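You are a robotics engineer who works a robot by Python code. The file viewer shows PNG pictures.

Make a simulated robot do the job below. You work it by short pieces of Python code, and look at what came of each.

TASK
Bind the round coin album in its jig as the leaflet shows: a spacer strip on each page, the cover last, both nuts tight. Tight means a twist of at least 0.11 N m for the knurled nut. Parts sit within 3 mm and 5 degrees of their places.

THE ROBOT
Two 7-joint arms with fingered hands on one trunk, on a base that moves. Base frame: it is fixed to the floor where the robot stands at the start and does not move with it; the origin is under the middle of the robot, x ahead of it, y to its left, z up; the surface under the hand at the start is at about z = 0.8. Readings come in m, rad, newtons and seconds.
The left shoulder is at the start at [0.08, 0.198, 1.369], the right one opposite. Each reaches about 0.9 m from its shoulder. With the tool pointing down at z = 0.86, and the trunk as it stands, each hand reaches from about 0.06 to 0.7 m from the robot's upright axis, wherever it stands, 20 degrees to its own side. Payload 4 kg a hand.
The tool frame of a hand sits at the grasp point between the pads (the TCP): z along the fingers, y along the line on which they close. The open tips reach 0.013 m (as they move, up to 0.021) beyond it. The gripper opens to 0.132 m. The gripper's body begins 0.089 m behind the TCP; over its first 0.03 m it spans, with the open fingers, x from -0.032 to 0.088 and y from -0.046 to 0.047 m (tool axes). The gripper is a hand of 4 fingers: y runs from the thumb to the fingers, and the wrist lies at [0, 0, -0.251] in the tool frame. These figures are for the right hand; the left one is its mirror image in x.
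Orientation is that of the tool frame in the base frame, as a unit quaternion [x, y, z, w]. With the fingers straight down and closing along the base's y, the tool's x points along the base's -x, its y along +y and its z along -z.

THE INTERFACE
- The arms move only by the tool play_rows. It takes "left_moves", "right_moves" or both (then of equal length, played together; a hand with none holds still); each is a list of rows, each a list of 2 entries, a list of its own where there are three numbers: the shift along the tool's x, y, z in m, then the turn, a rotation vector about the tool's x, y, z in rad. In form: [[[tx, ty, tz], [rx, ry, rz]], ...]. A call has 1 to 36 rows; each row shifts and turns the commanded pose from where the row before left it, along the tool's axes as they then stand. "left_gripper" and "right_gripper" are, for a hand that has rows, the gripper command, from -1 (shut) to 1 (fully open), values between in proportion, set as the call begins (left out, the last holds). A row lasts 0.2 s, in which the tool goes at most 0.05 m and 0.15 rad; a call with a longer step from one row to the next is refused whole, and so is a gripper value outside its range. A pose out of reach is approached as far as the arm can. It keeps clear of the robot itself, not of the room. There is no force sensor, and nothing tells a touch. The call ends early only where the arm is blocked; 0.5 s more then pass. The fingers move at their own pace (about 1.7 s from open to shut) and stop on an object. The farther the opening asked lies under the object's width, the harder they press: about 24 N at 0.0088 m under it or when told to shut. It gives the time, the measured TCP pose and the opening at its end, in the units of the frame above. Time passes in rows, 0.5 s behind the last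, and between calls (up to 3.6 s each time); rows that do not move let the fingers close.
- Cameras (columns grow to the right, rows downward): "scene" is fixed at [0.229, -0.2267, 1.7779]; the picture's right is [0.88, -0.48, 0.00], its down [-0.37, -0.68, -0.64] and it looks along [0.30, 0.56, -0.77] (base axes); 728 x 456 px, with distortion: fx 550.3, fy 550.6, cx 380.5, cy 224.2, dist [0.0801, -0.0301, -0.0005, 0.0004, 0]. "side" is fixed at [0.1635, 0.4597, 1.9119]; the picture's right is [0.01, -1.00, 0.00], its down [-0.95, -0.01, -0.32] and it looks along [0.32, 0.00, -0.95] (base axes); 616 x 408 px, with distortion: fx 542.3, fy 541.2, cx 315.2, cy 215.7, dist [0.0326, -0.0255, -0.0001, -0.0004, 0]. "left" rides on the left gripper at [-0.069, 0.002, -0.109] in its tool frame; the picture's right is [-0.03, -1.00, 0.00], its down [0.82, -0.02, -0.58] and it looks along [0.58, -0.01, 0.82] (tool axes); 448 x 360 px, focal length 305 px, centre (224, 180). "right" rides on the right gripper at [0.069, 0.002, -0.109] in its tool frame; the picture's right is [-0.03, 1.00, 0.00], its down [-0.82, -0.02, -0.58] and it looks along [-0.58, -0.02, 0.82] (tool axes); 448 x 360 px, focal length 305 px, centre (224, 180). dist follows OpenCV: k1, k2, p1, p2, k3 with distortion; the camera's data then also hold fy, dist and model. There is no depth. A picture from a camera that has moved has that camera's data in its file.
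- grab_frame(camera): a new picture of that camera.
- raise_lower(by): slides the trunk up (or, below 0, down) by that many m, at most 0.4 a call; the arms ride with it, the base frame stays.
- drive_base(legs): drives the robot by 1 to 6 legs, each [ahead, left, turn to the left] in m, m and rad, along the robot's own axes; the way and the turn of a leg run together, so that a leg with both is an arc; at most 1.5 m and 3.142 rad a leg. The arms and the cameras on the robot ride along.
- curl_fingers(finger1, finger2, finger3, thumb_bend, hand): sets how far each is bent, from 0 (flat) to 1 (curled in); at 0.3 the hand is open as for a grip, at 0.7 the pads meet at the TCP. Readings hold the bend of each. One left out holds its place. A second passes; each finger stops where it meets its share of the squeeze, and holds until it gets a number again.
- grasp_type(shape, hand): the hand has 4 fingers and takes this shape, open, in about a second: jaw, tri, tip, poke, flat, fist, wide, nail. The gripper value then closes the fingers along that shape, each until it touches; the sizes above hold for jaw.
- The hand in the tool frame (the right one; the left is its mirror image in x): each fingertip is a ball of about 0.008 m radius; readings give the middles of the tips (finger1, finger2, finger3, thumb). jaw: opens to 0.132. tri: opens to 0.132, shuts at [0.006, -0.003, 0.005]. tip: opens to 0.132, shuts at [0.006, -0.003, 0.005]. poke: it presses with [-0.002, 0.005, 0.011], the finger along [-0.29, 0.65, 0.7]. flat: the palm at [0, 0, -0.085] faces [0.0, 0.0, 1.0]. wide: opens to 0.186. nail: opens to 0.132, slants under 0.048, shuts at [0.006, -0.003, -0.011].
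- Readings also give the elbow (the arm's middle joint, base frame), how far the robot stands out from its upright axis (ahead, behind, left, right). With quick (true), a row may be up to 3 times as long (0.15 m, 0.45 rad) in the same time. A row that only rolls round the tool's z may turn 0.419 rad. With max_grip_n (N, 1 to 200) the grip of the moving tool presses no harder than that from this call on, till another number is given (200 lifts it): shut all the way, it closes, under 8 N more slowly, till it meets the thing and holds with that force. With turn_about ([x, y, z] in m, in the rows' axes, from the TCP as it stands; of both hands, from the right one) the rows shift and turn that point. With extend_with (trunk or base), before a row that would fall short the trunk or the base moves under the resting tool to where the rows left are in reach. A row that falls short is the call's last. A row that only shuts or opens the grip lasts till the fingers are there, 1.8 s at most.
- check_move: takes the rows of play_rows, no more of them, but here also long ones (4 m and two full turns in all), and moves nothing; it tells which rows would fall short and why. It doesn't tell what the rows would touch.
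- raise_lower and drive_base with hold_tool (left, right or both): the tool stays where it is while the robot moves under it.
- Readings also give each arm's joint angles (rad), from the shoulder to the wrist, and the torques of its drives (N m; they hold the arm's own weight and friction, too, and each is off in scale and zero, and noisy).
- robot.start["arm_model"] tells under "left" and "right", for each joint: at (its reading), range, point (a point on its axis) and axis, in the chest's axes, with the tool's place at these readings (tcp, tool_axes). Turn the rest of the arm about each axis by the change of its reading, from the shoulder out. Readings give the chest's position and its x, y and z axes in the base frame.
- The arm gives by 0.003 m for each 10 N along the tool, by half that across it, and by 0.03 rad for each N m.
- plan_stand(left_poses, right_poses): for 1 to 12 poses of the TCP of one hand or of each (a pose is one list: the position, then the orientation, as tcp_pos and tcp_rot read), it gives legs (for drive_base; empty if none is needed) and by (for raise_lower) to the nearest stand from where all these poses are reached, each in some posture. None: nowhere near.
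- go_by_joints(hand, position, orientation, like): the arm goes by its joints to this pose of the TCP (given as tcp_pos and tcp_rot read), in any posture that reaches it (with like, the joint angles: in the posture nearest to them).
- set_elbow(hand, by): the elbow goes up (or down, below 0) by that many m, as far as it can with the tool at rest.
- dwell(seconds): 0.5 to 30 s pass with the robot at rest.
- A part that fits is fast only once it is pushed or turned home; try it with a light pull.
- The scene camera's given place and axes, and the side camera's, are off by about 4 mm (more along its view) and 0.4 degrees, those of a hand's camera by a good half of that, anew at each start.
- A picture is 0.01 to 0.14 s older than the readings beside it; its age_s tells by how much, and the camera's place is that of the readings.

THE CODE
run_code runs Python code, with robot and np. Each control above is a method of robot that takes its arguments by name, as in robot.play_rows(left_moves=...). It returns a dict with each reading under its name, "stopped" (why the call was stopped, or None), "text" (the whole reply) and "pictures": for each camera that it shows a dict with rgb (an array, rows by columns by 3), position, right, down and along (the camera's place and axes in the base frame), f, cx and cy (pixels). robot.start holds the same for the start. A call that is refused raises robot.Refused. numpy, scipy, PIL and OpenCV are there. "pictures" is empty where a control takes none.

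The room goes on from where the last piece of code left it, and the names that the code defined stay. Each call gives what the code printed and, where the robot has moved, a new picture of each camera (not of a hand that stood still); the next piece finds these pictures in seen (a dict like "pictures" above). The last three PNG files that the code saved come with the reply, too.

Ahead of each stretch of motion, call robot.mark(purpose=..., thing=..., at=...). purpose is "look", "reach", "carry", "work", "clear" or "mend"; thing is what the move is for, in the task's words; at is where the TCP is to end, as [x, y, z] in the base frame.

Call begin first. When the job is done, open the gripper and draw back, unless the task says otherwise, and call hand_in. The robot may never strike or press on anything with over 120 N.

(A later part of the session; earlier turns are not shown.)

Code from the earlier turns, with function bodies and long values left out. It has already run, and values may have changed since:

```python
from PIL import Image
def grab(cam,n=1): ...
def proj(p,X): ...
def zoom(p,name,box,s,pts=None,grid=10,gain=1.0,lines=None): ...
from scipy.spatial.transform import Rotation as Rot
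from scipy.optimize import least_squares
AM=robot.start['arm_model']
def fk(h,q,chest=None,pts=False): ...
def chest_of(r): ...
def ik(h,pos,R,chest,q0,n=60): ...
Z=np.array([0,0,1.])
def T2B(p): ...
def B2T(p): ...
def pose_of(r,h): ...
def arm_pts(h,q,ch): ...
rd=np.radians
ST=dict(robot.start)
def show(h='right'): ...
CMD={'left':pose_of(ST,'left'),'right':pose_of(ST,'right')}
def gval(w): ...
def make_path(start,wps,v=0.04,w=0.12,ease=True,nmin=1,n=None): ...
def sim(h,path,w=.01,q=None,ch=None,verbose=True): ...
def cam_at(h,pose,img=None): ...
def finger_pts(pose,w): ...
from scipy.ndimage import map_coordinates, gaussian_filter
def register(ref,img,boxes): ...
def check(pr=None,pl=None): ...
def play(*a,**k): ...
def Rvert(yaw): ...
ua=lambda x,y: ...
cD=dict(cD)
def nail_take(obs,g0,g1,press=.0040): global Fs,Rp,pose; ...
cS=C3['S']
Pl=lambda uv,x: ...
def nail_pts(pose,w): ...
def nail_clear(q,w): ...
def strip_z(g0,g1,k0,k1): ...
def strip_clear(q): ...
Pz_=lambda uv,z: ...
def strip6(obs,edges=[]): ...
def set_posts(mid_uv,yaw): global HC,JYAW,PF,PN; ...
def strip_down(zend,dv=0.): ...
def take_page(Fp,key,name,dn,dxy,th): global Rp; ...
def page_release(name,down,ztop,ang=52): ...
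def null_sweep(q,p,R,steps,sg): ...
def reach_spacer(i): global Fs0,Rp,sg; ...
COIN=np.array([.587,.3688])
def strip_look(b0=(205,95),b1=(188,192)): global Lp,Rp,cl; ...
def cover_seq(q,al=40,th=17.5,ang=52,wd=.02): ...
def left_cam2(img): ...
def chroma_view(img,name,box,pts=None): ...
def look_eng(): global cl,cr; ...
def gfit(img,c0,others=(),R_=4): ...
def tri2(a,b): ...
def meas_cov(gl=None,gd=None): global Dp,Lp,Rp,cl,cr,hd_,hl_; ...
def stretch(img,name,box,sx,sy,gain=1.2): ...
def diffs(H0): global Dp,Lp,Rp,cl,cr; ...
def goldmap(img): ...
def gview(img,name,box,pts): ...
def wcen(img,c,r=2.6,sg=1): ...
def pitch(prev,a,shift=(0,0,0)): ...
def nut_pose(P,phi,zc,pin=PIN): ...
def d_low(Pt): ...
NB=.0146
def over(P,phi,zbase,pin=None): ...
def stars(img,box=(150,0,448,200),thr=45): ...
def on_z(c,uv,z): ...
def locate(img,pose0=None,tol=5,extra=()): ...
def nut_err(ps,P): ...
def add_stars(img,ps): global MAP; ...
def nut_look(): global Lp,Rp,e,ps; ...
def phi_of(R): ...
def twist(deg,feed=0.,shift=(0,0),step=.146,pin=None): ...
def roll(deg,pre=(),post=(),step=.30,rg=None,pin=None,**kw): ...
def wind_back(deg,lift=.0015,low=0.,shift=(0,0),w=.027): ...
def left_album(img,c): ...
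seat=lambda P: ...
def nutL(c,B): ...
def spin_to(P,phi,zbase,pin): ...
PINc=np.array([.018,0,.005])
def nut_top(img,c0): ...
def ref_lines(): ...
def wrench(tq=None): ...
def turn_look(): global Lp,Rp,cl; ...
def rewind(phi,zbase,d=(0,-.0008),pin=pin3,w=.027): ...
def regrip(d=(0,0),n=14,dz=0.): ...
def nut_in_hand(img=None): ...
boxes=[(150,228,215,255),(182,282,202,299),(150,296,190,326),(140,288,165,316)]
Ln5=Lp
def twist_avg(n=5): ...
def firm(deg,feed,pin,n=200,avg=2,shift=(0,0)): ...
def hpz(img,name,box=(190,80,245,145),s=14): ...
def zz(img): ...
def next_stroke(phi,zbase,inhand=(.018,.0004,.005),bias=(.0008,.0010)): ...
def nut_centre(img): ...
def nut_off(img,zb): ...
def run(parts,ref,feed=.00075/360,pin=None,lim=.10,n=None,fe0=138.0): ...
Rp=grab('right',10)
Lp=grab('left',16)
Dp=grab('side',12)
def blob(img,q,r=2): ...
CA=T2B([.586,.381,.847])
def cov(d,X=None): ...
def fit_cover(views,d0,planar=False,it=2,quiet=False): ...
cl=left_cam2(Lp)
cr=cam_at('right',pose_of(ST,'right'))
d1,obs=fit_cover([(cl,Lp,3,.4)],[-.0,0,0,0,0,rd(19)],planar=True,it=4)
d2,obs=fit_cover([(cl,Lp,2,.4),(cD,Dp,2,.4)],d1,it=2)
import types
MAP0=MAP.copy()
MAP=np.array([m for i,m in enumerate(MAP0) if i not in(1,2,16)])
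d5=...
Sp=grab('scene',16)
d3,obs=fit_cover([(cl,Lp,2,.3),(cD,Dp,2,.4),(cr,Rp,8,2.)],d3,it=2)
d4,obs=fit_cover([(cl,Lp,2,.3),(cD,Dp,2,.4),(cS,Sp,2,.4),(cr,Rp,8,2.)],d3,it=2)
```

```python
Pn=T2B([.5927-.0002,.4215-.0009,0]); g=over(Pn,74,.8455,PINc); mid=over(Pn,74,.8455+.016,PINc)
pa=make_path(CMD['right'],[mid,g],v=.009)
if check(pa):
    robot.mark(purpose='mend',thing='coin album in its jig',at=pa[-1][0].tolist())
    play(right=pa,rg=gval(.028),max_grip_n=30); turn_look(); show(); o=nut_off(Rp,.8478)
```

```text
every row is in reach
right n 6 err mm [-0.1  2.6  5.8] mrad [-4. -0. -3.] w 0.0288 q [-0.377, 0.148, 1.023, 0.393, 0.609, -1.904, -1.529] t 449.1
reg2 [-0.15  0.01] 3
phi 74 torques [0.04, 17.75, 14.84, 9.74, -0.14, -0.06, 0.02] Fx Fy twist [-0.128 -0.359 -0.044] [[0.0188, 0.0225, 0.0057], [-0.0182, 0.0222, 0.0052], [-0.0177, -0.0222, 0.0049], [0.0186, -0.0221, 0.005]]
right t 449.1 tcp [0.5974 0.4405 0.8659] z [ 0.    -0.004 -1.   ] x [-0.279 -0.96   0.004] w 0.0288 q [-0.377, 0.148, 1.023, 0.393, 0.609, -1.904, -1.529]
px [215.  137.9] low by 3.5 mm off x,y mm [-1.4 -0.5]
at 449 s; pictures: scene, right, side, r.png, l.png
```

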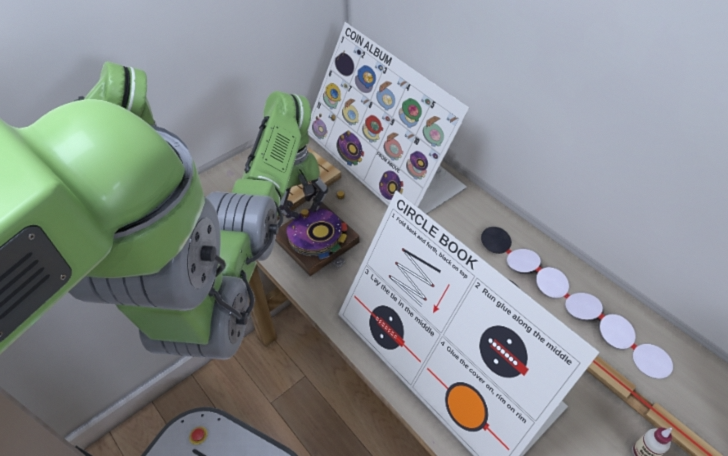

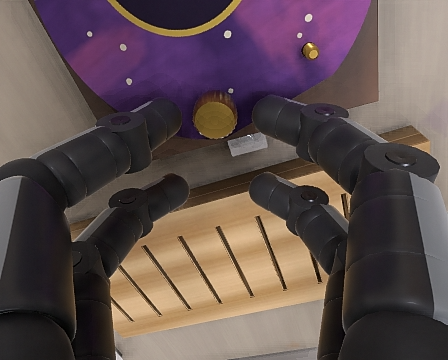

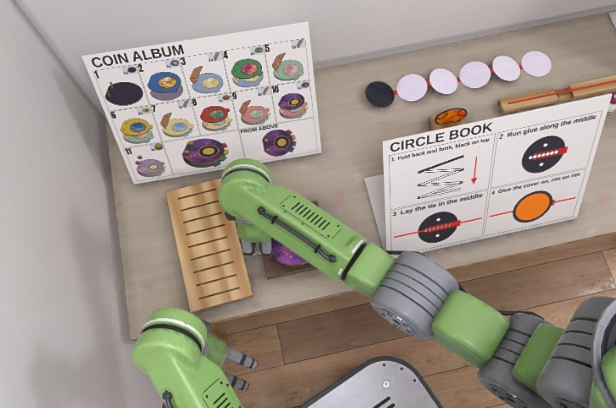

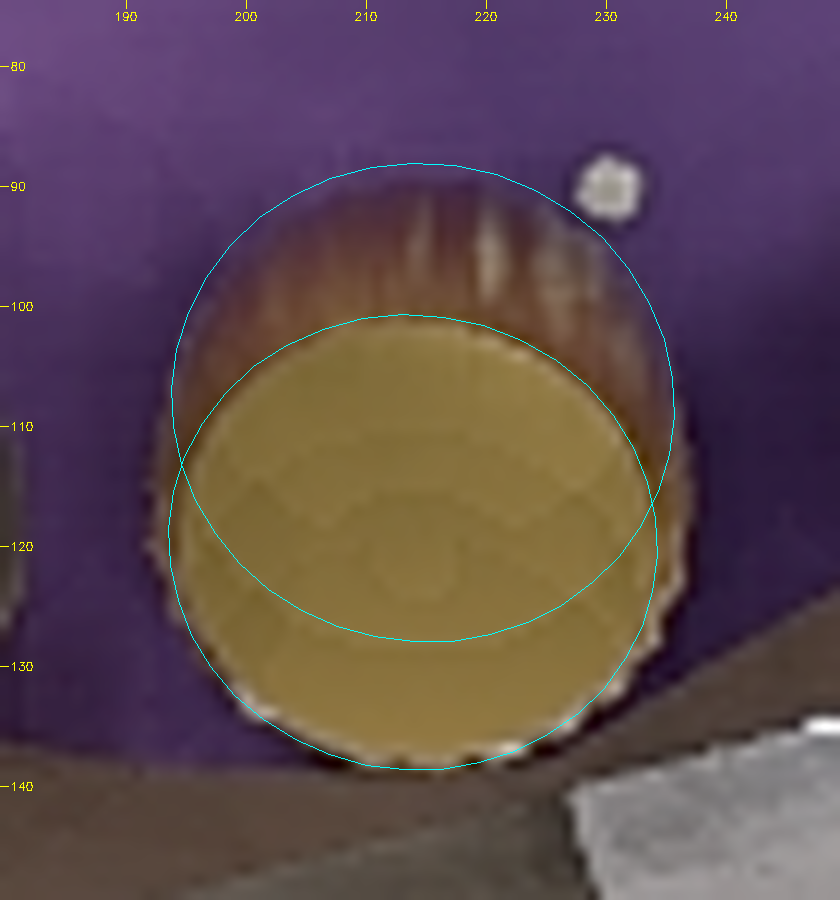

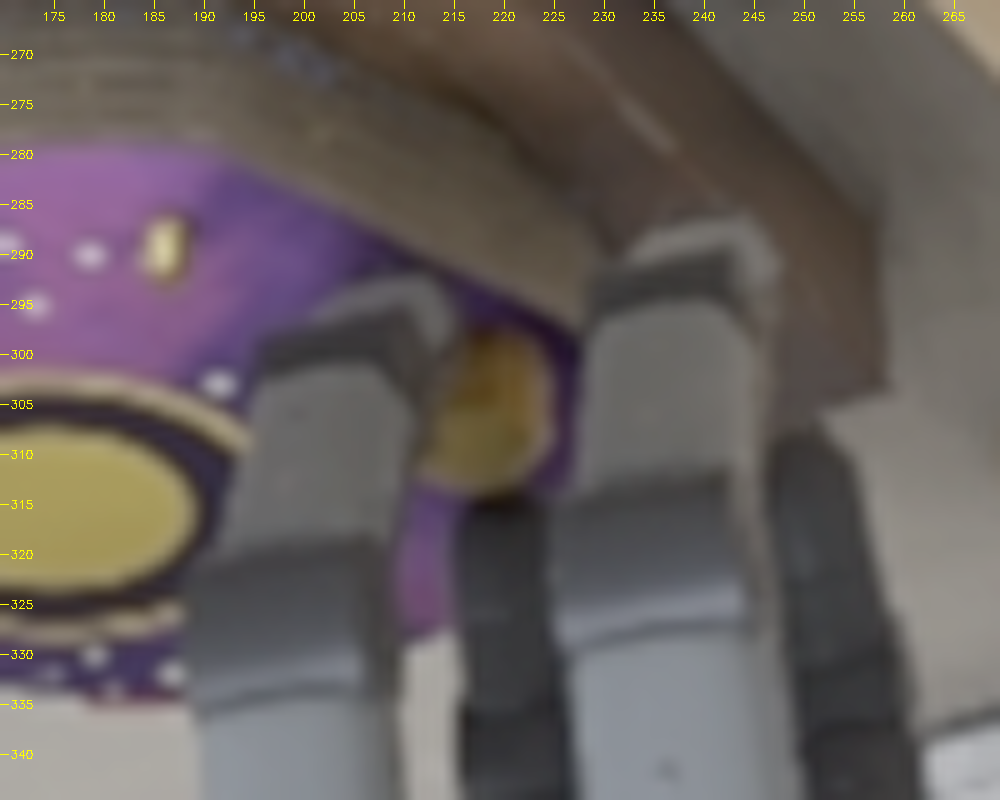

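```python
p,R=CMD['right']; pa=[(p+T2B([.0009,.0017,-.0018]),R)]
robot.mark(purpose='mend',thing='coin album in its jig',at=pa[-1][0].tolist()); play(right=pa); Rp=grab('right',8); o=nut_off(Rp,.8478); print(ST['chest position'])
zoom(Rp,'r.png',(180,75,250,150),12,grid=10,gain=1.4,lines=ref_lines())
```

```text
right n 1 err mm [1.4 0.2 3.6] mrad [-4. -0. -3.] w 0.0288 q [-0.377, 0.162, 1.007, 0.387, 0.604, -1.895, -1.532] t 449.6
px [217.3 135.9] low by -0.5 mm off x,y mm [1.3 0.4]
[0.0126, 0.2829, 1.3522]
at 450 s; pictures: scene, side, r.png
```

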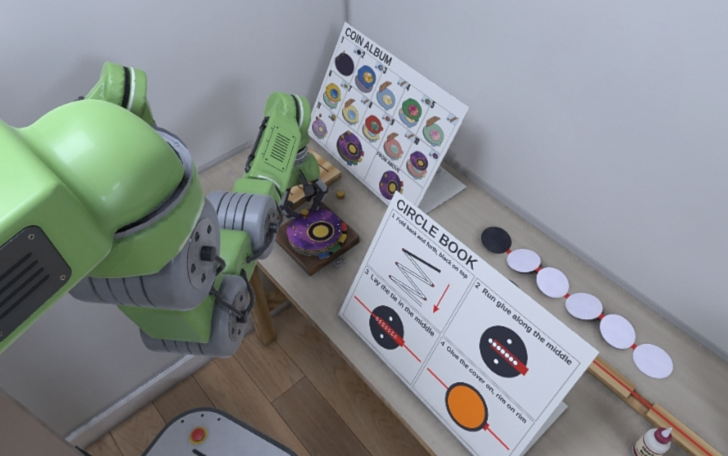

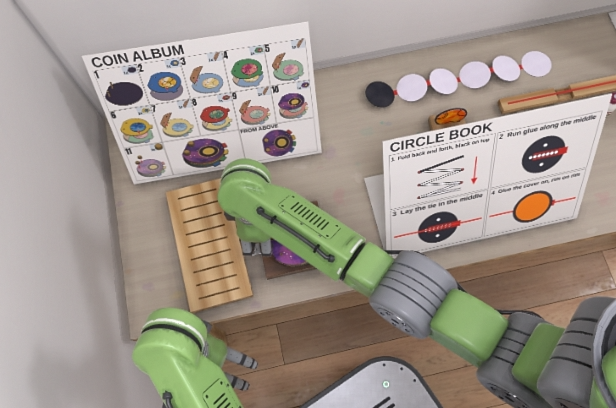

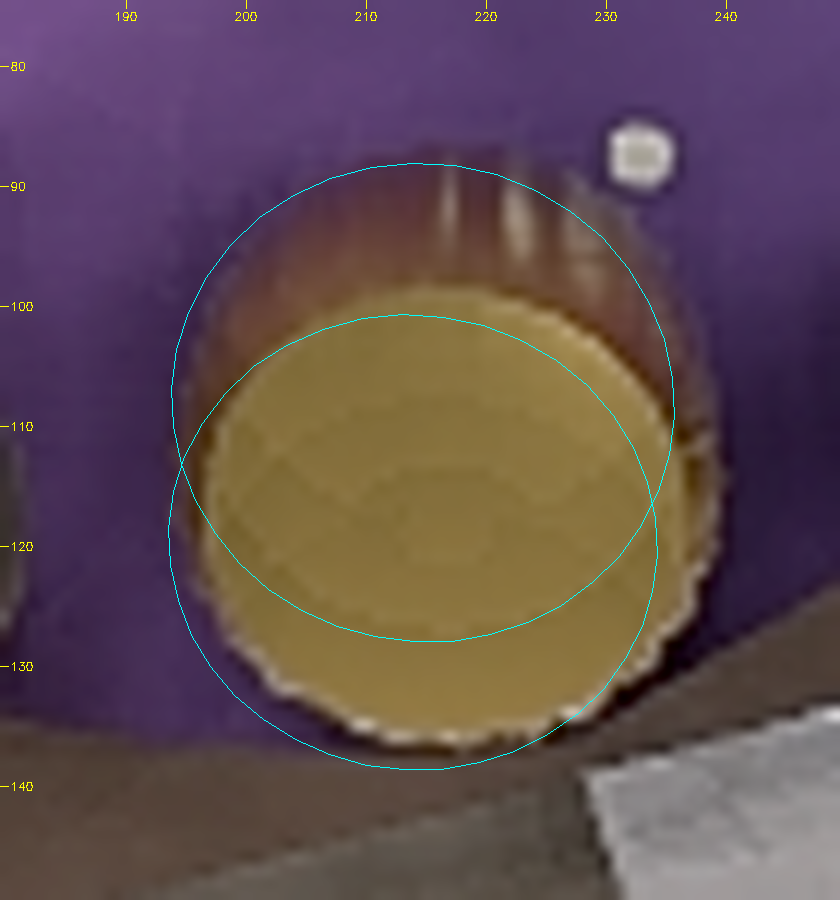

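```python
p,R=CMD['right']; tg=(p+T2B([-.0005,-.0009,0]),R)
robot.mark(purpose='mend',thing='coin album in its jig',at=tg[0].tolist()); play(right=[tg]*5,rg=-1,max_grip_n=7.5); turn_look(); print(nut_in_hand())
```

```text
right n 5 err mm [0.2 1.2 2.9] mrad [-4. -0. -3.] w 0.0074 q [-0.377, 0.159, 1.011, 0.389, 0.604, -1.897, -1.532] t 451.1
reg2 [-0.01 -0.02] 3
phi 74 torques [0.03, 17.95, 12.65, 9.28, -0.13, -0.05, 0.04] Fx Fy twist [-0.125 -0.31  -0.024] [[0.0181, 0.0148, 0.0067], [-0.0181, 0.0076, 0.0063], [-0.0172, -0.006, 0.0066], [0.0194, -0.0163, 0.0061]]
138.39993328983482
at 451 s; pictures: scene, right, side, r.png, l.png
```

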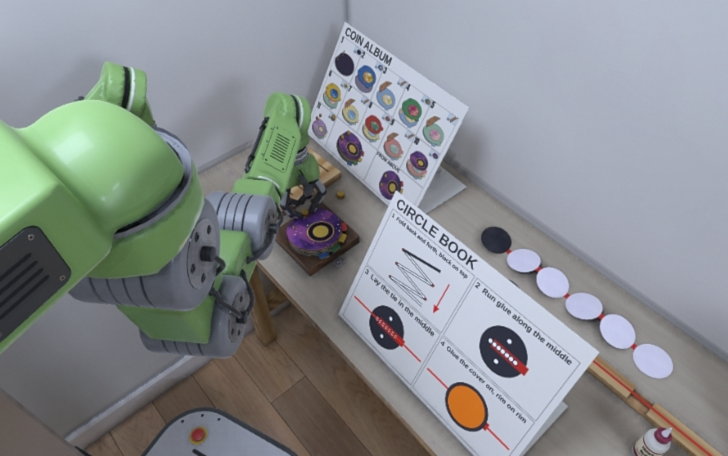

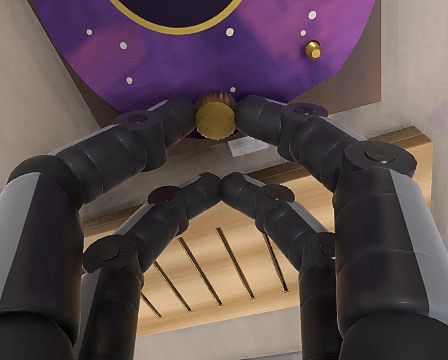

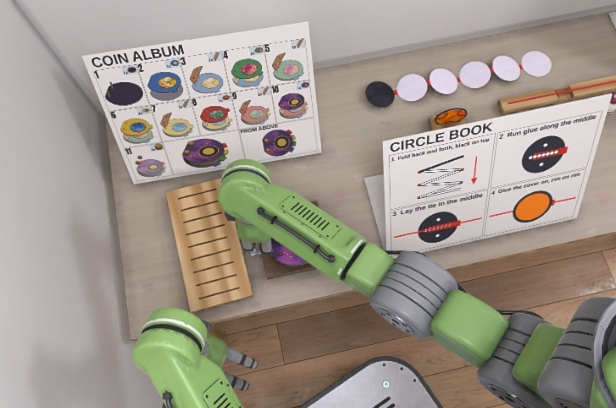

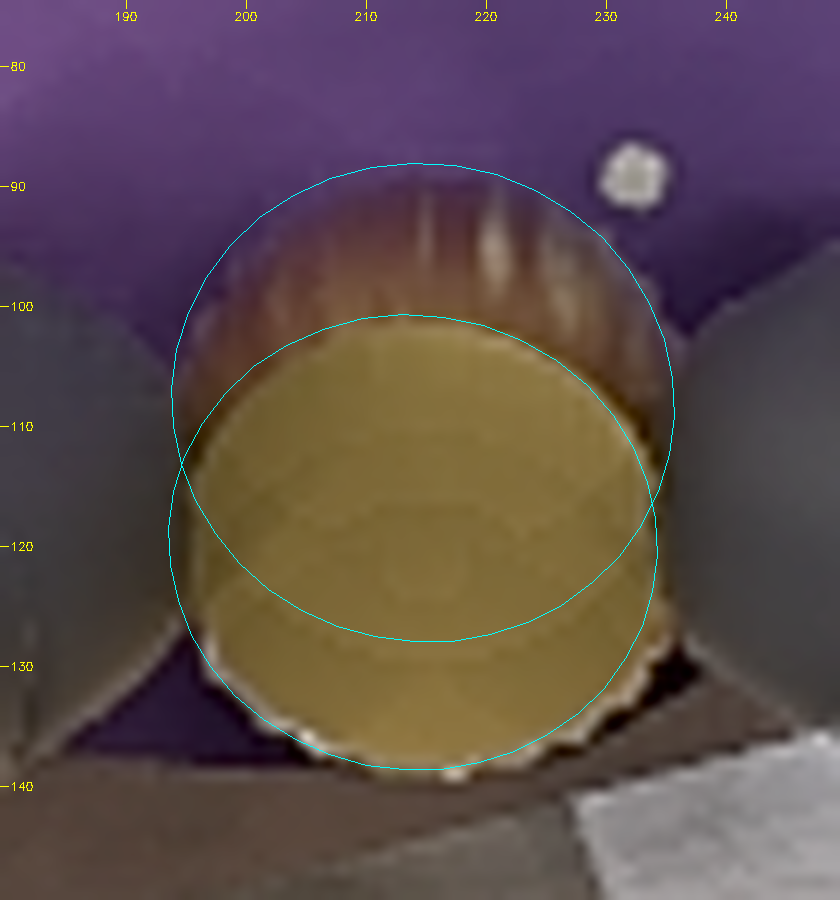

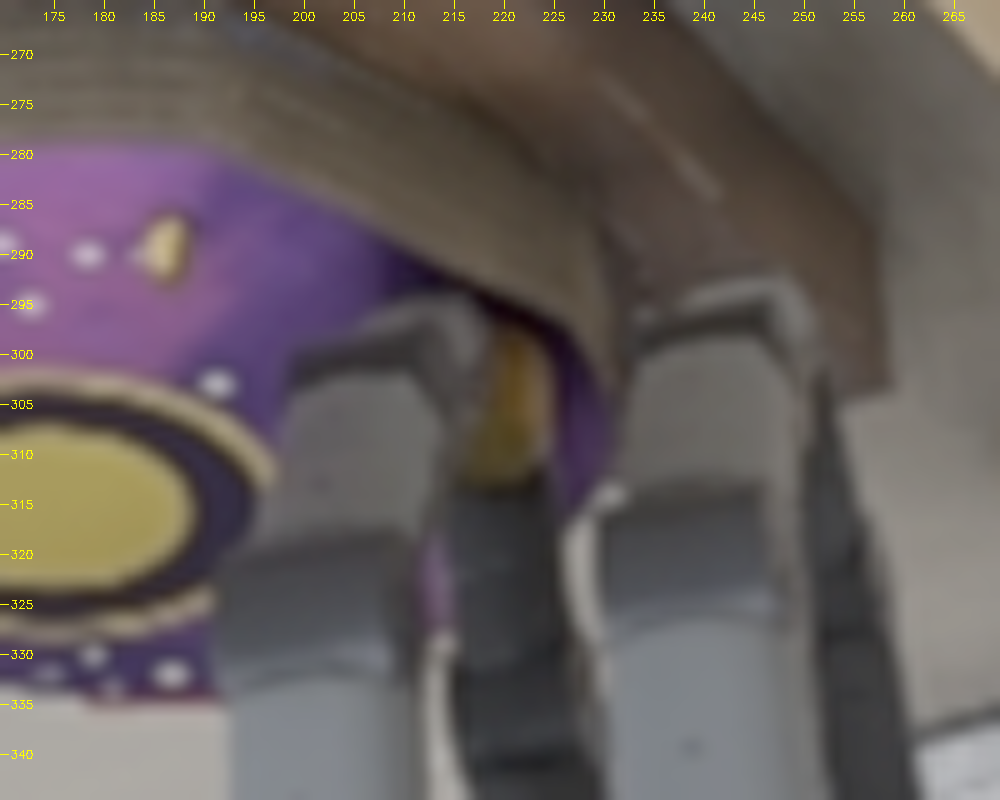

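```python
def album_now(d0,z=0.):
    global Lp,Rp,cl,dA
    dA,obs=fit_cover([(cl,Lp,3,.4)],d0,it=3,planar=True); return dA
pa=twist(12,0,shift=(.0115,-.0002),step=.03,pin=np.array([.018,-.0006,.005]))
robot.mark(purpose='mend',thing='coin album in its jig',at=pa[-1][0].tolist()); play(right=pa); turn_look(); print(nut_in_hand())
zoom(Lp,'l.png',(120,250,250,345),8,grid=10,gain=1.8); zoom(Rp,'r.png',(100,0,400,170),4,grid=20,gain=1.4)
cr=cam_at('right',pose_of(ST,'right')); print(np.round([B2T(on_z(cr,q,.848)) for q in stars(Rp)],4))
```

```text
right n 7 err mm [0.7 0.7 3.6] mrad [-3.  3. -1.] w 0.007 q [-0.354, 0.216, 0.977, 0.342, 0.59, -1.864, -1.363] t 453.1
reg2 [-0.18 -0.02] 3
phi 62 torques [0.23, 19.41, 15.06, 10.9, -0.02, -0.04, 0.01] Fx Fy twist [-0.192  0.183 -0.063] [[0.0185, 0.0115, 0.0038], [-0.0179, 0.006, 0.004], [-0.0175, -0.0025, 0.0043], [0.0196, -0.0133, 0.0053]]
140.0151654658165
[[0.5572 0.4086 0.848 ]
 [0.6316 0.3726 0.848 ]
 [0.5858 0.3987 0.848 ]
 [0.5622 0.4125 0.848 ]
 [0.6235 0.3826 0.848 ]
 [0.6302 0.3941 0.848 ]
 [0.5953 0.4182 0.848 ]]
at 453 s; pictures: scene, right, side, l.png, r.png
```

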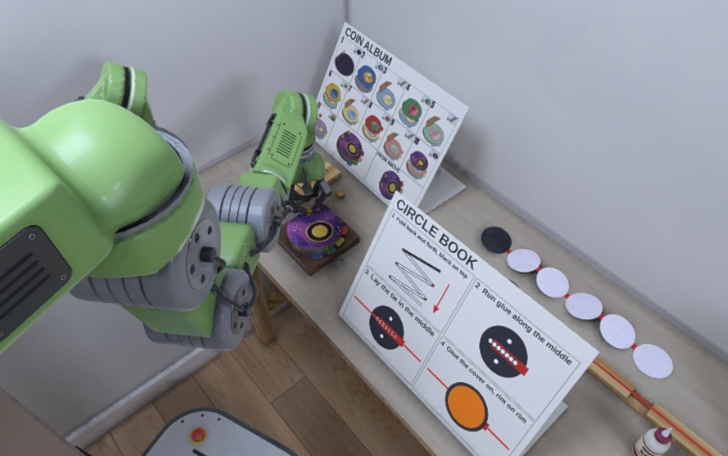

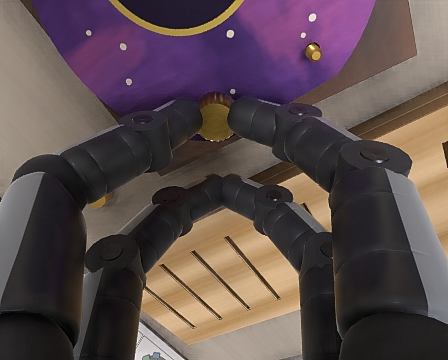

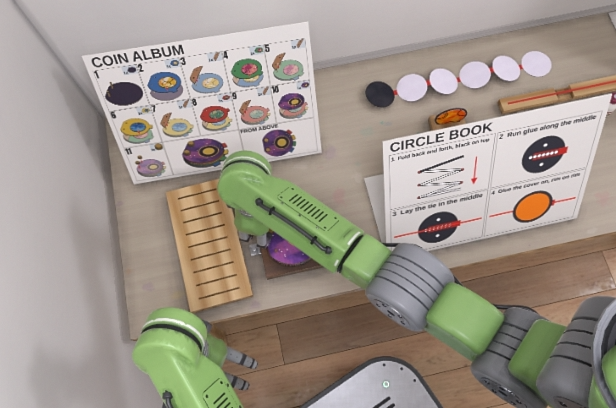

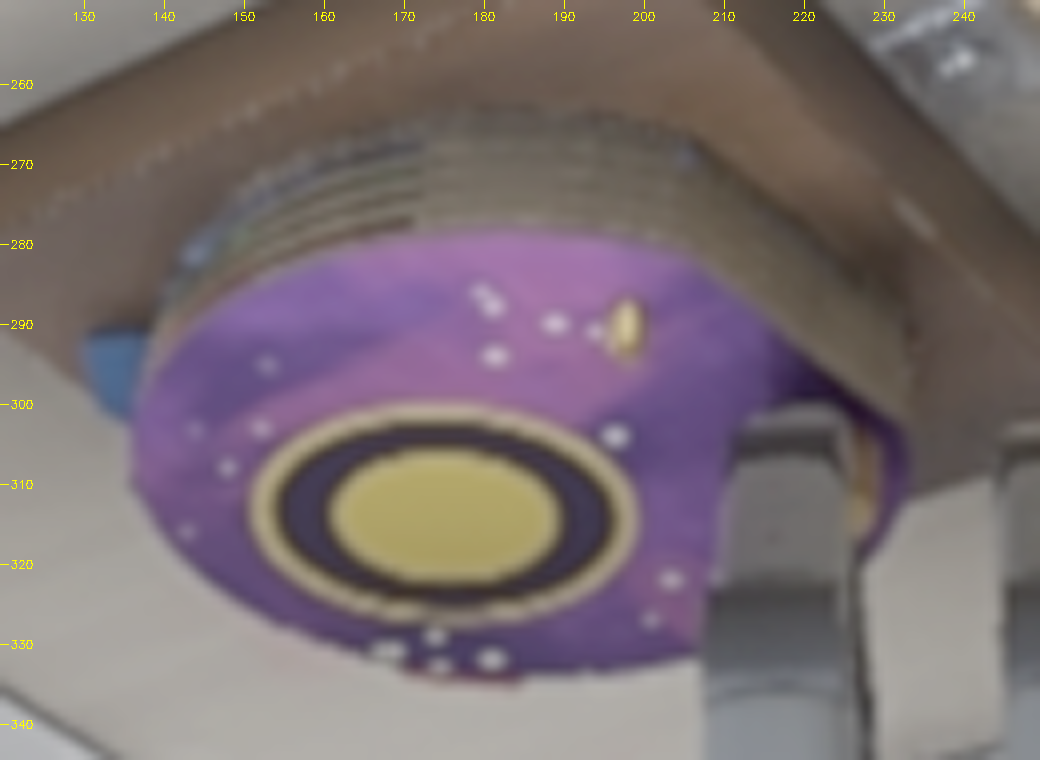

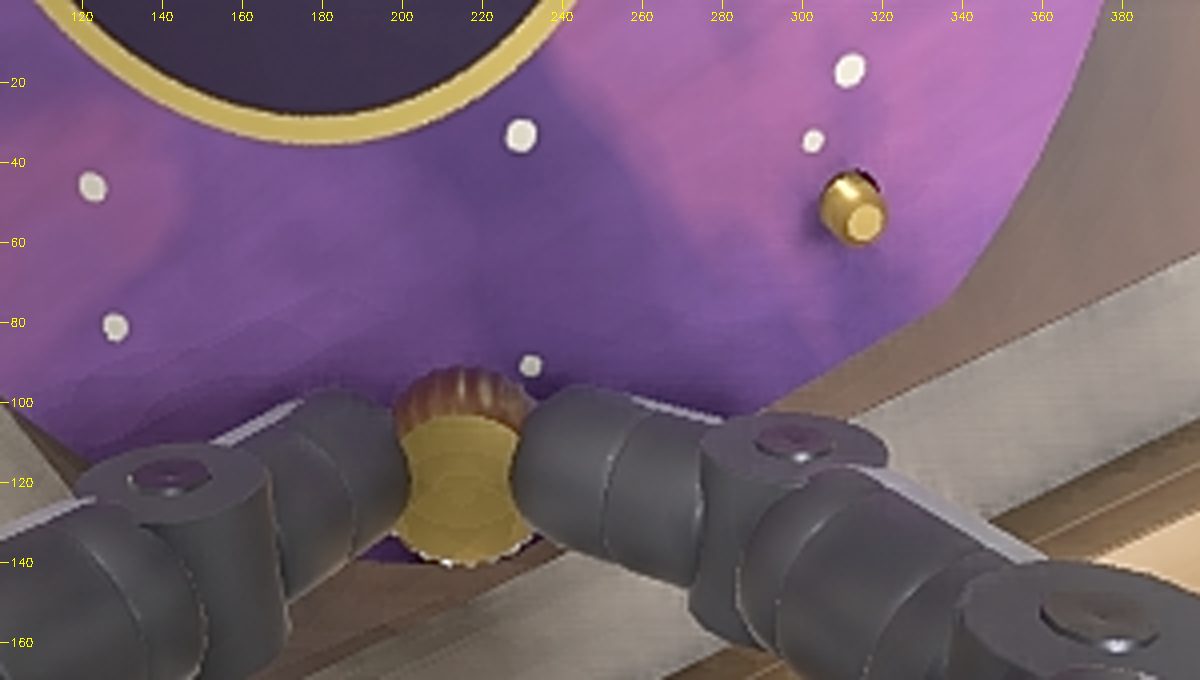

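```python
pa=twist(5.5,.0008,shift=(.0052,-.0015),step=.025,pin=np.array([.0173,-.0006,.005]))
robot.mark(purpose='mend',thing='coin album in its jig',at=pa[-1][0].tolist()); play(right=pa); turn_look(); print(nut_in_hand())
zoom(Lp,'l.png',(120,250,250,345),8,grid=10,gain=1.8); zoom(Rp,'r.png',(100,0,400,170),4,grid=20,gain=1.4)
cr=cam_at('right',pose_of(ST,'right')); print(np.round([B2T(on_z(cr,q,.847)) for q in stars(Rp)],4))
for nm in ['Ln5','Ln6','Ln8']:
    o=register(globals()[nm],Lp,boxes); print(nm,np.round(o[1:,:2]-o[0,:2],2).tolist(),np.round(o[:,2],2))
```

```text
right n 4 err mm [0.4 2.4 3.4] mrad [ 0.  0. -3.] w 0.007 q [-0.342, 0.243, 0.962, 0.321, 0.585, -1.848, -1.283] t 454.3
reg2 [ 0.14 -0.  ] 3
phi 56 torques [0.64, 21.64, 14.42, 10.6, -0.29, 0.03, 0.06] Fx Fy twist [-0.77  -1.091  0.01 ] [[0.0185, 0.0115, 0.0038], [-0.0179, 0.006, 0.004], [-0.0175, -0.0025, 0.0043], [0.0196, -0.0133, 0.0053]]
139.94659521775293
[[0.5611 0.4138 0.847 ]
 [0.631  0.371  0.847 ]
 [0.5884 0.4013 0.847 ]
 [0.5664 0.4172 0.847 ]
 [0.6241 0.3817 0.847 ]
 [0.6319 0.3924 0.847 ]
 [0.5997 0.4198 0.847 ]]
Ln5 [[1.08, -0.55], [1.18, -0.46], [1.17, -0.36]] [0.1  0.35 0.14 0.14]
Ln6 [[0.15, -0.46], [0.88, -0.13], [0.86, -0.02]] [0.1  0.43 0.21 0.11]
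Ln8 [[-0.59, -0.22], [0.14, -0.03], [0.15, 0.0]] [0.09 0.37 0.2  0.11]
at 454 s; pictures: scene, right, side, l.png, r.png
```

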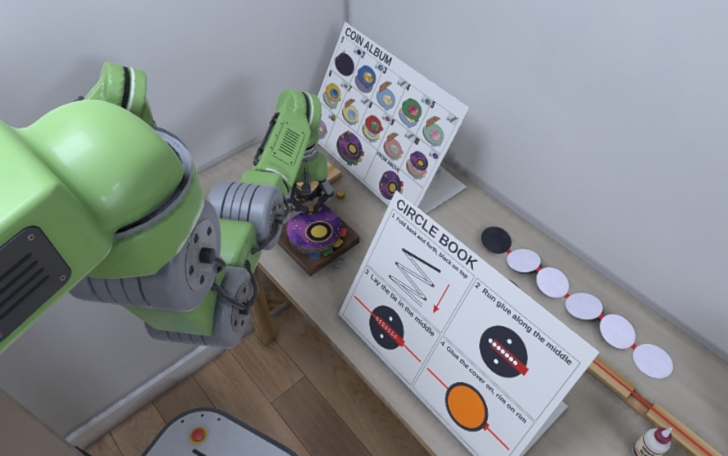

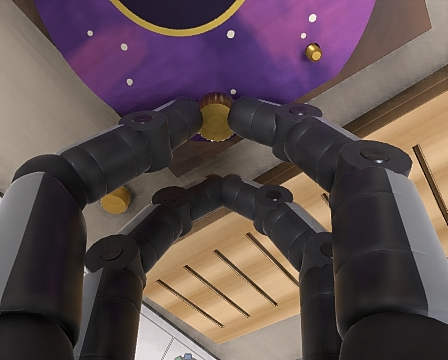

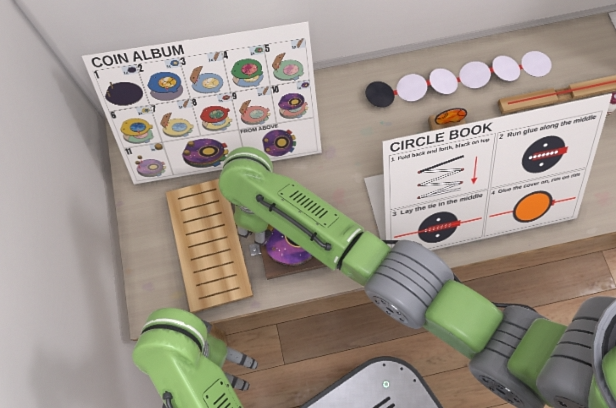

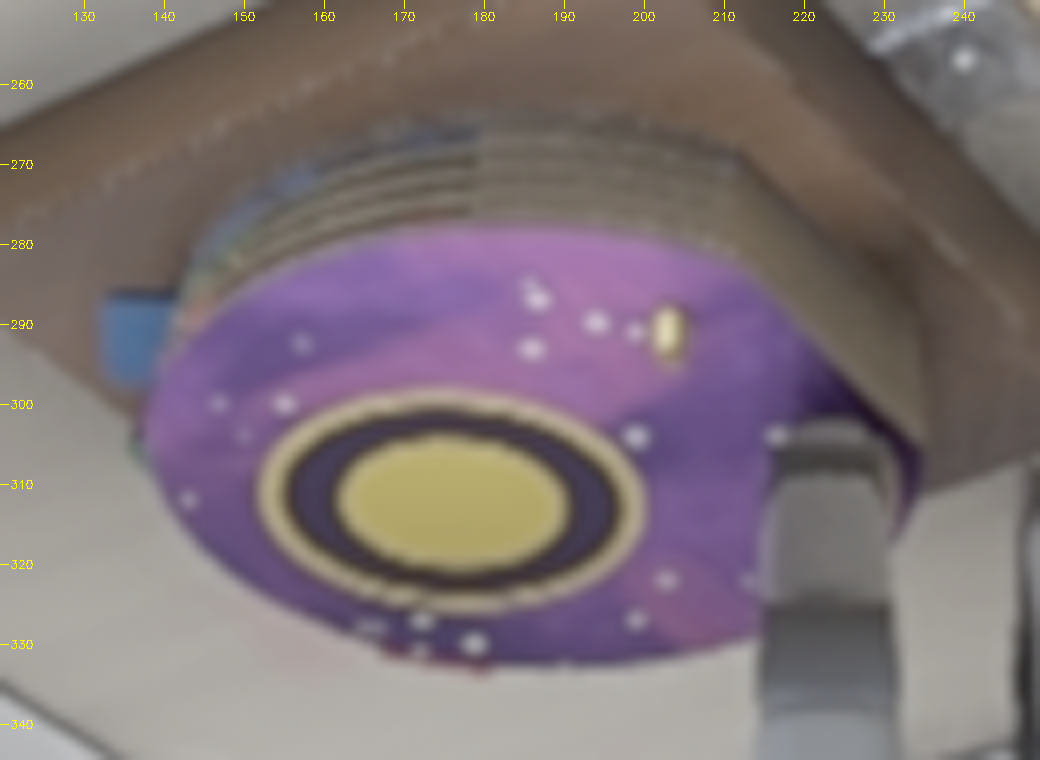

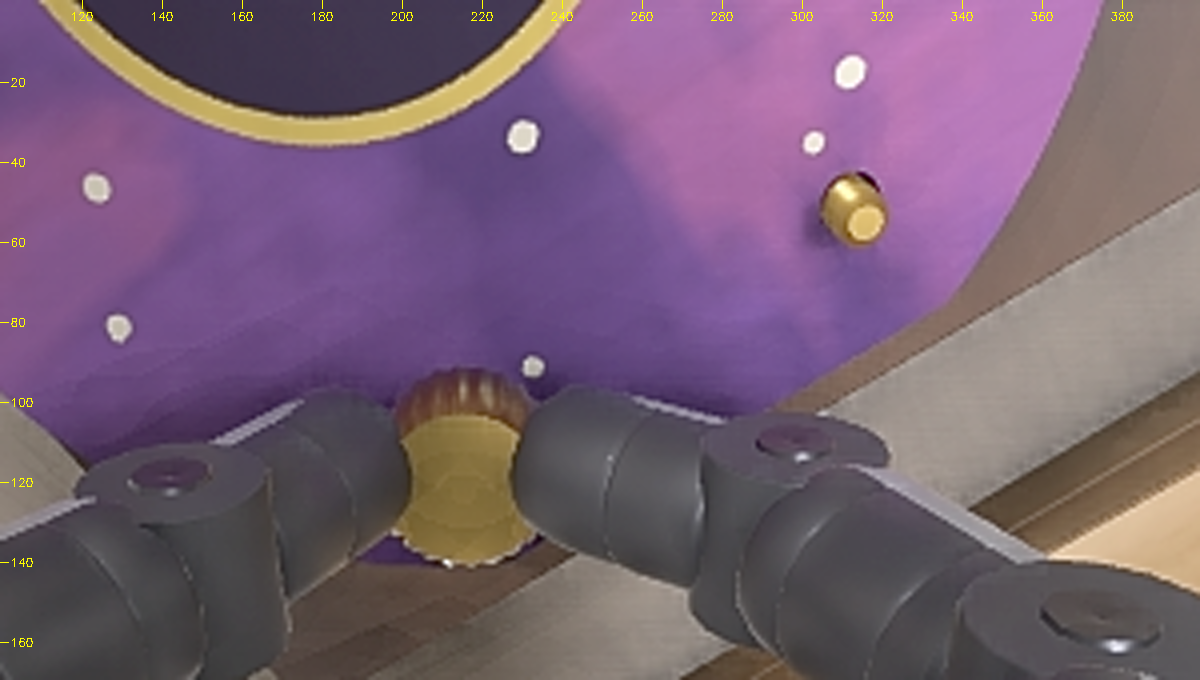

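```python
Ln9=Lp
ims=[]
for nm in ['R14p','R16p','Rg','Rprev']:
    I=globals()[nm]; ims.append(I['rgb'])
Image.fromarray(np.vstack([np.hstack(ims[:2]),np.hstack(ims[2:])])).resize((1344,1080),Image.BICUBIC).save('old.png')
ims=[]
for nm in ['L9p','Lref','Lc']:
    zoom(globals()[nm],'t.png',(110,225,260,345),4,grid=0,gain=1.8); ims.append(np.array(Image.open('t.png')))
Image.fromarray(np.hstack(ims)).save('old2.png')
```

```text
t=np.linspace(0,2*np.pi,40); coin=lambda z:T2B([0,0,0])+np.array([T2B([COIN[0]+.032*np.cos(a),COIN[1]+.032*np.sin(a),z]) for a in t])

at 454 s; pictures: old.png, t.png, old2.png
```

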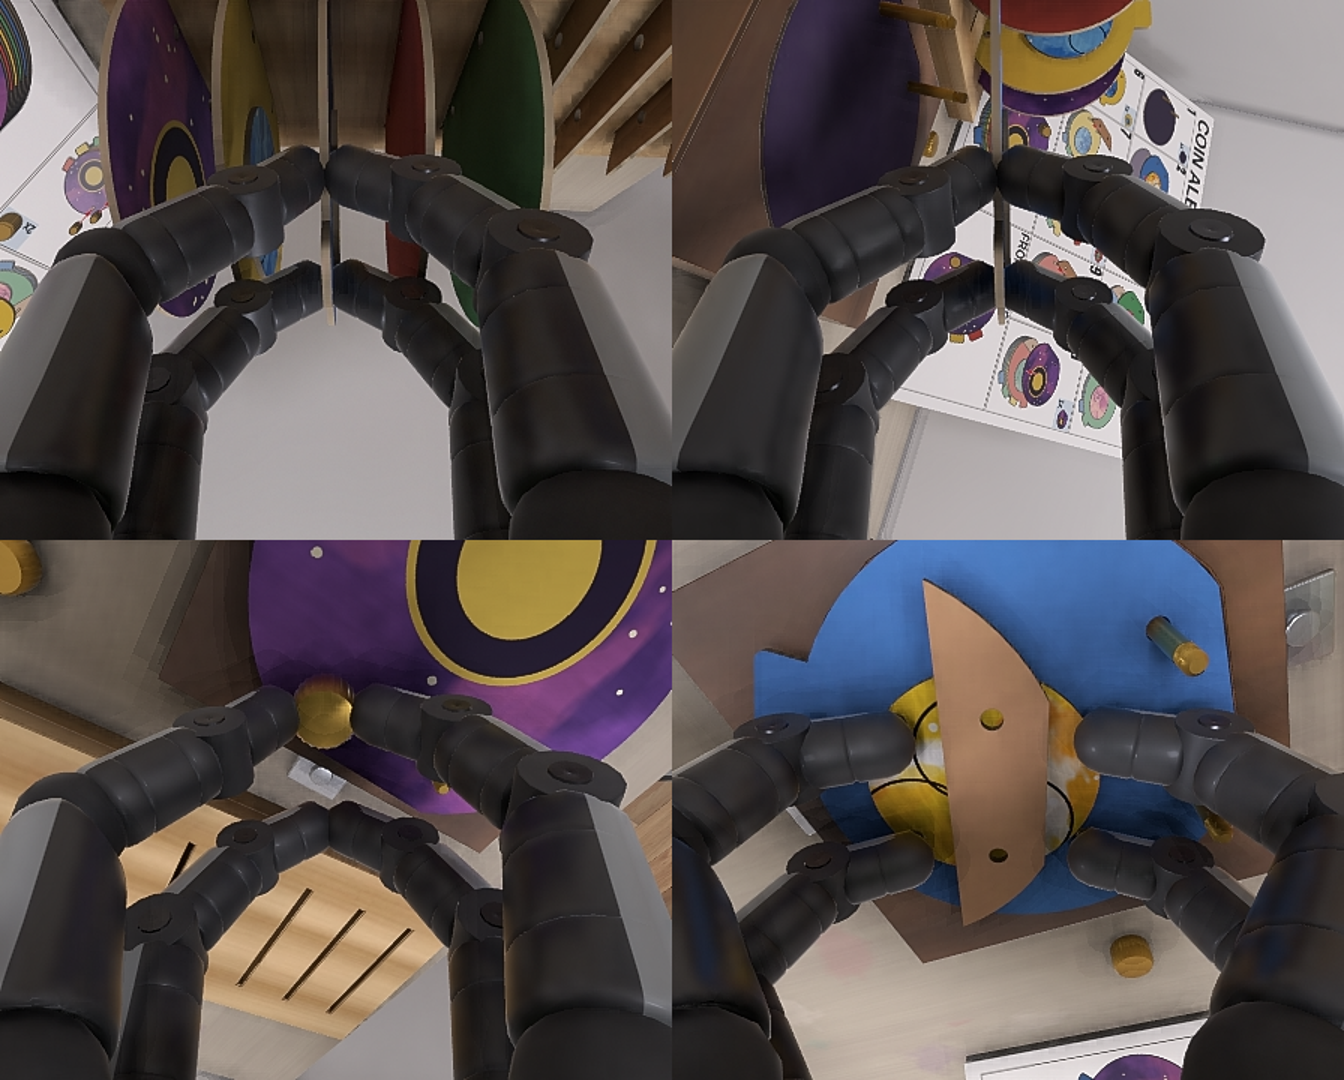

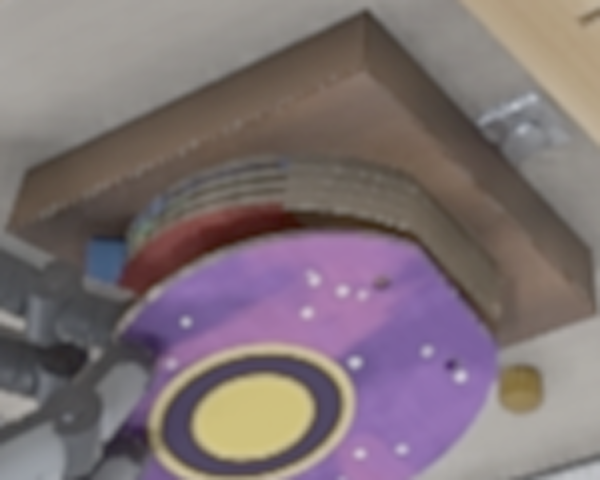

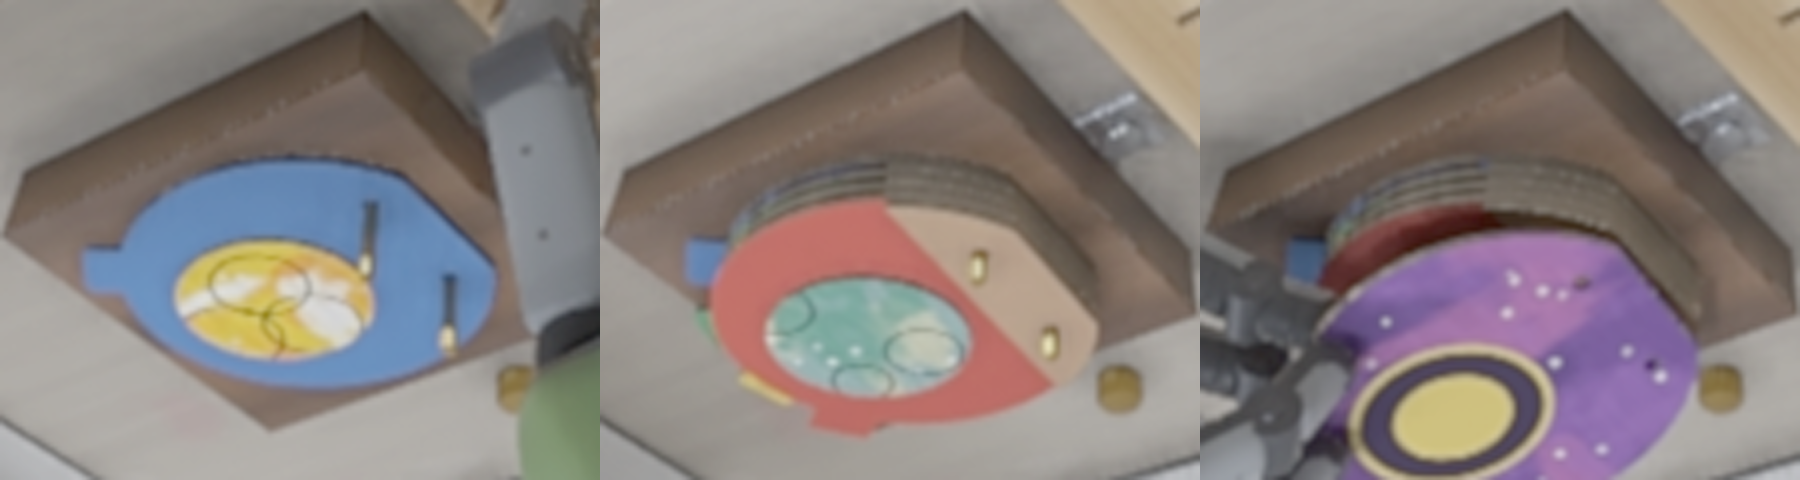

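```python
print(COIN, np.array(AM['left']['range']).T, np.array(AM['right']['range']).T)
ch=chest_of(ST); print('left now',np.round(B2T(CMD['left'][0]),3),np.round(B2T(CMD['left'][1].T),2).tolist(), 'chest',np.round(B2T(ch[0]),3))
PINB=np.array([-.018,0,.005])
def overB(P,phi,zbase,pin=None):
    "pair B on the nut, idle pair (and camera) toward phi"
    R=Rvert(rd(phi+180)); return np.array([P[0],P[1],zbase+NB-.005])-R@(PINB if pin is None else pin),R
def hold_pose(P,a,e,camup=True,z=.8465):
    d=T2B([np.cos(rd(a)),np.sin(rd(a)),0]); zt=-np.cos(rd(e))*d-np.sin(rd(e))*Z; n=-np.sin(rd(e))*d+np.cos(rd(e))*Z
    x=-n if camup else n; R=np.array([x,np.cross(zt,x),zt]).T
    return T2B([P[0],P[1],z+.008])-R@np.array([.018 if camup else -.018,0,.005]),R
def full_pts(h,pose,w):
    a,ra=finger_pts(pose,w); sx=1 if h=='right' else -1; out=[];rad=[]
    for x in(-.024,0,.024):
        for y in(-.035,0,.035):
            for z in(-.100,-.127): out.append([x,y,z]); rad.append(.013)
    out+=[[sx*.074,0,-.116],[sx*.05,0,-.125],[0,0,-.16],[0,0,-.2],[0,0,-.251]];rad+=[.021,.014,.04,.044,.055]
    return np.r_[a,np.array(out)@pose[1].T+pose[0]],np.r_[ra,rad]
def gap(A,B): return (np.linalg.norm(A[0][:,None]-B[0][None],axis=2)-A[1][:,None]-B[1]).min()
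PF_=T2B([.6095,.4215,0]); PN_=T2B([.5655,.4218,0])
qr=np.array(ST['right_joint angles'])
def sweep(poses,q):
    S=[]
    for po in poses:
        q,e=ik('right',*po,ch,q); h=full_pts('right',po,.027); a=arm_pts('right',q,ch); S.append((h,a,q,e))
    return S
SF=sweep([over(PF_,f,.8465,PINc) for f in range(125,-50,-25)],qr)
q=qr.copy(); q[6]=-2.0
SN=sweep([overB(PN_,f,.8465) for f in range(300,59,-20)],q)
print(np.round([s[2] for s in SN[::3]],2),[round(s[3],4) for s in SN])
res_=[]
for camup in(True,False):
  for a in(180,195,210,225):
    for e in(25,35):
        po=hold_pose((.580,.346),a,e,camup); pa=make_path(CMD['left'],[(po[0]-.06*po[1][:,2]+[0,0,.03],po[1]),po],v=.04,w=.14); Q,c_,er=sim('left',pa,0.,verbose=False)
        H=full_pts('left',po,0.); A=arm_pts('left',Q[-1],ch); L=(np.r_[H[0],A[0]],np.r_[H[1],A[1]])
        print(camup,a,e,'rows',len(pa),'ik %.3f leaf %.3f'%(er,c_),'far %.3f near %.3f arm %.3f'%(min(gap(s[0],L) for s in SF),min(gap(s[0],L) for s in SN),min(gap(s[1],L) for s in SF+SN)),np.round(Q[-1],2),'elbow',np.round(B2T(fk('left',Q[-1],ch,True)[2][3]),2))
```

```text
[0.587  0.3688] [[-1.8675 -1.1519 -0.4538  0.0349 -2.8623 -2.8623 -3.002 ]
 [ 1.8675  2.1642  1.6581  2.5656  2.8623  2.8623  3.002 ]] [[-1.8675 -1.1519 -0.4538  0.0349 -2.8623 -2.8623 -3.002 ]
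 [ 1.8675  2.1642  1.6581  2.5656  2.8623  2.8623  3.002 ]]
left now [0.37  0.572 0.958] [[0.83, -0.56, -0.0], [-0.56, -0.83, -0.0], [0.0, 0.0, -1.0]] chest [0.08  0.271 1.352]
[[-0.35 -0.06  1.17  0.48  0.63 -1.94 -2.34]
 [-0.38 -0.15  1.33  0.37  0.6  -1.88 -1.3 ]
 [-0.42 -0.12  1.4   0.21  0.56 -1.8  -0.25]
 [-0.43  0.    1.38  0.05  0.53 -1.73  0.78]
 [-0.4   0.08  1.3   0.05  0.53 -1.73  1.8 ]] [np.float64(0.0001), np.float64(0.0), np.float64(0.0), np.float64(0.0), np.float64(0.0), np.float64(0.0), np.float64(0.0), np.float64(0.0), np.float64(0.0), np.float64(0.0), np.float64(0.0), np.float64(0.0), np.float64(0.0)]
True 180 25 rows 22 ik 0.000 leaf 0.103 far -0.006 near -0.026 arm 0.050 [-0.81 -0.6   1.03  0.93  1.97  0.58 -0.54] elbow [0.1  0.48 1.08]
True 180 35 rows 22 ik 0.000 leaf 0.103 far -0.010 near -0.024 arm 0.009 [-0.78 -0.59  1.13  0.91  2.33  0.74 -0.98] elbow [0.11 0.47 1.09]
True 195 25 rows 21 ik 0.000 leaf 0.086 far -0.002 near -0.022 arm 0.030 [-0.96 -0.48  1.12  0.68  1.67  0.98 -0.31] elbow [0.13 0.45 1.09]
True 195 35 rows 21 ik 0.000 leaf 0.088 far -0.007 near -0.020 arm -0.011 [-0.9  -0.48  1.17  0.73  1.98  1.03 -0.63] elbow [0.14 0.45 1.1 ]
True 210 25 rows 19 ik 0.000 leaf 0.064 far 0.001 near -0.018 arm 0.029 [-1.04 -0.25  1.06  0.47  1.55  1.34 -0.25] elbow [0.17 0.41 1.1 ]
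True 210 35 rows 19 ik 0.000 leaf 0.069 far -0.003 near -0.016 arm -0.013 [-0.98 -0.28  1.12  0.54  1.79  1.33 -0.46] elbow [0.17 0.42 1.11]
True 225 25 rows 18 ik 0.000 leaf 0.042 far 0.002 near -0.016 arm 0.015 [-1.07  0.08  0.87  0.27  1.48  1.64 -0.2 ] elbow [0.22 0.37 1.12]
True 225 35 rows 17 ik 0.000 leaf 0.049 far -0.001 near -0.017 arm -0.016 [-1.01 -0.    0.99  0.35  1.68  1.6  -0.35] elbow [0.21 0.38 1.12]
False 180 25 rows 12 ik 0.000 leaf 0.102 far -0.006 near -0.017 arm 0.050 [-0.81 -0.33  0.43  1.42  2.14  0.69  2.33] elbow [0.09 0.48 1.03]
False 180 35 rows 11 ik 0.000 leaf 0.102 far -0.010 near -0.017 arm 0.009 [-0.78 -0.34  0.57  1.39  2.39  0.9   1.98] elbow [0.1  0.47 1.04]
False 195 25 rows 13 ik 0.000 leaf 0.086 far -0.002 near -0.018 arm 0.030 [-0.96 -0.23  0.46  1.28  1.79  1.08  2.58] elbow [0.12 0.46 1.03]
False 195 35 rows 13 ik 0.000 leaf 0.088 far -0.007 near -0.020 arm -0.011 [-0.9  -0.24  0.57  1.28  2.03  1.18  2.3 ] elbow [0.13 0.46 1.04]
False 210 25 rows 14 ik 0.000 leaf 0.064 far 0.001 near -0.018 arm 0.029 [-1.04 -0.07  0.49  1.06  1.59  1.43  2.67] elbow [0.15 0.43 1.05]
False 210 35 rows 14 ik 0.000 leaf 0.068 far -0.003 near -0.016 arm -0.013 [-0.98 -0.1   0.57  1.1   1.8   1.47  2.47] elbow [0.16 0.43 1.05]
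False 225 25 rows 16 ik 0.000 leaf 0.041 far 0.002 near -0.016 arm 0.030 [-1.07  0.16  0.44  0.79  1.46  1.73  2.75] elbow [0.2  0.38 1.07]
False 225 35 rows 15 ik 0.000 leaf 0.049 far -0.001 near -0.017 arm -0.002 [-1.01  0.1   0.53  0.88  1.65  1.73  2.59] elbow [0.2  0.39 1.07]
at 454 s; pictures: none, as the robot has not moved
```

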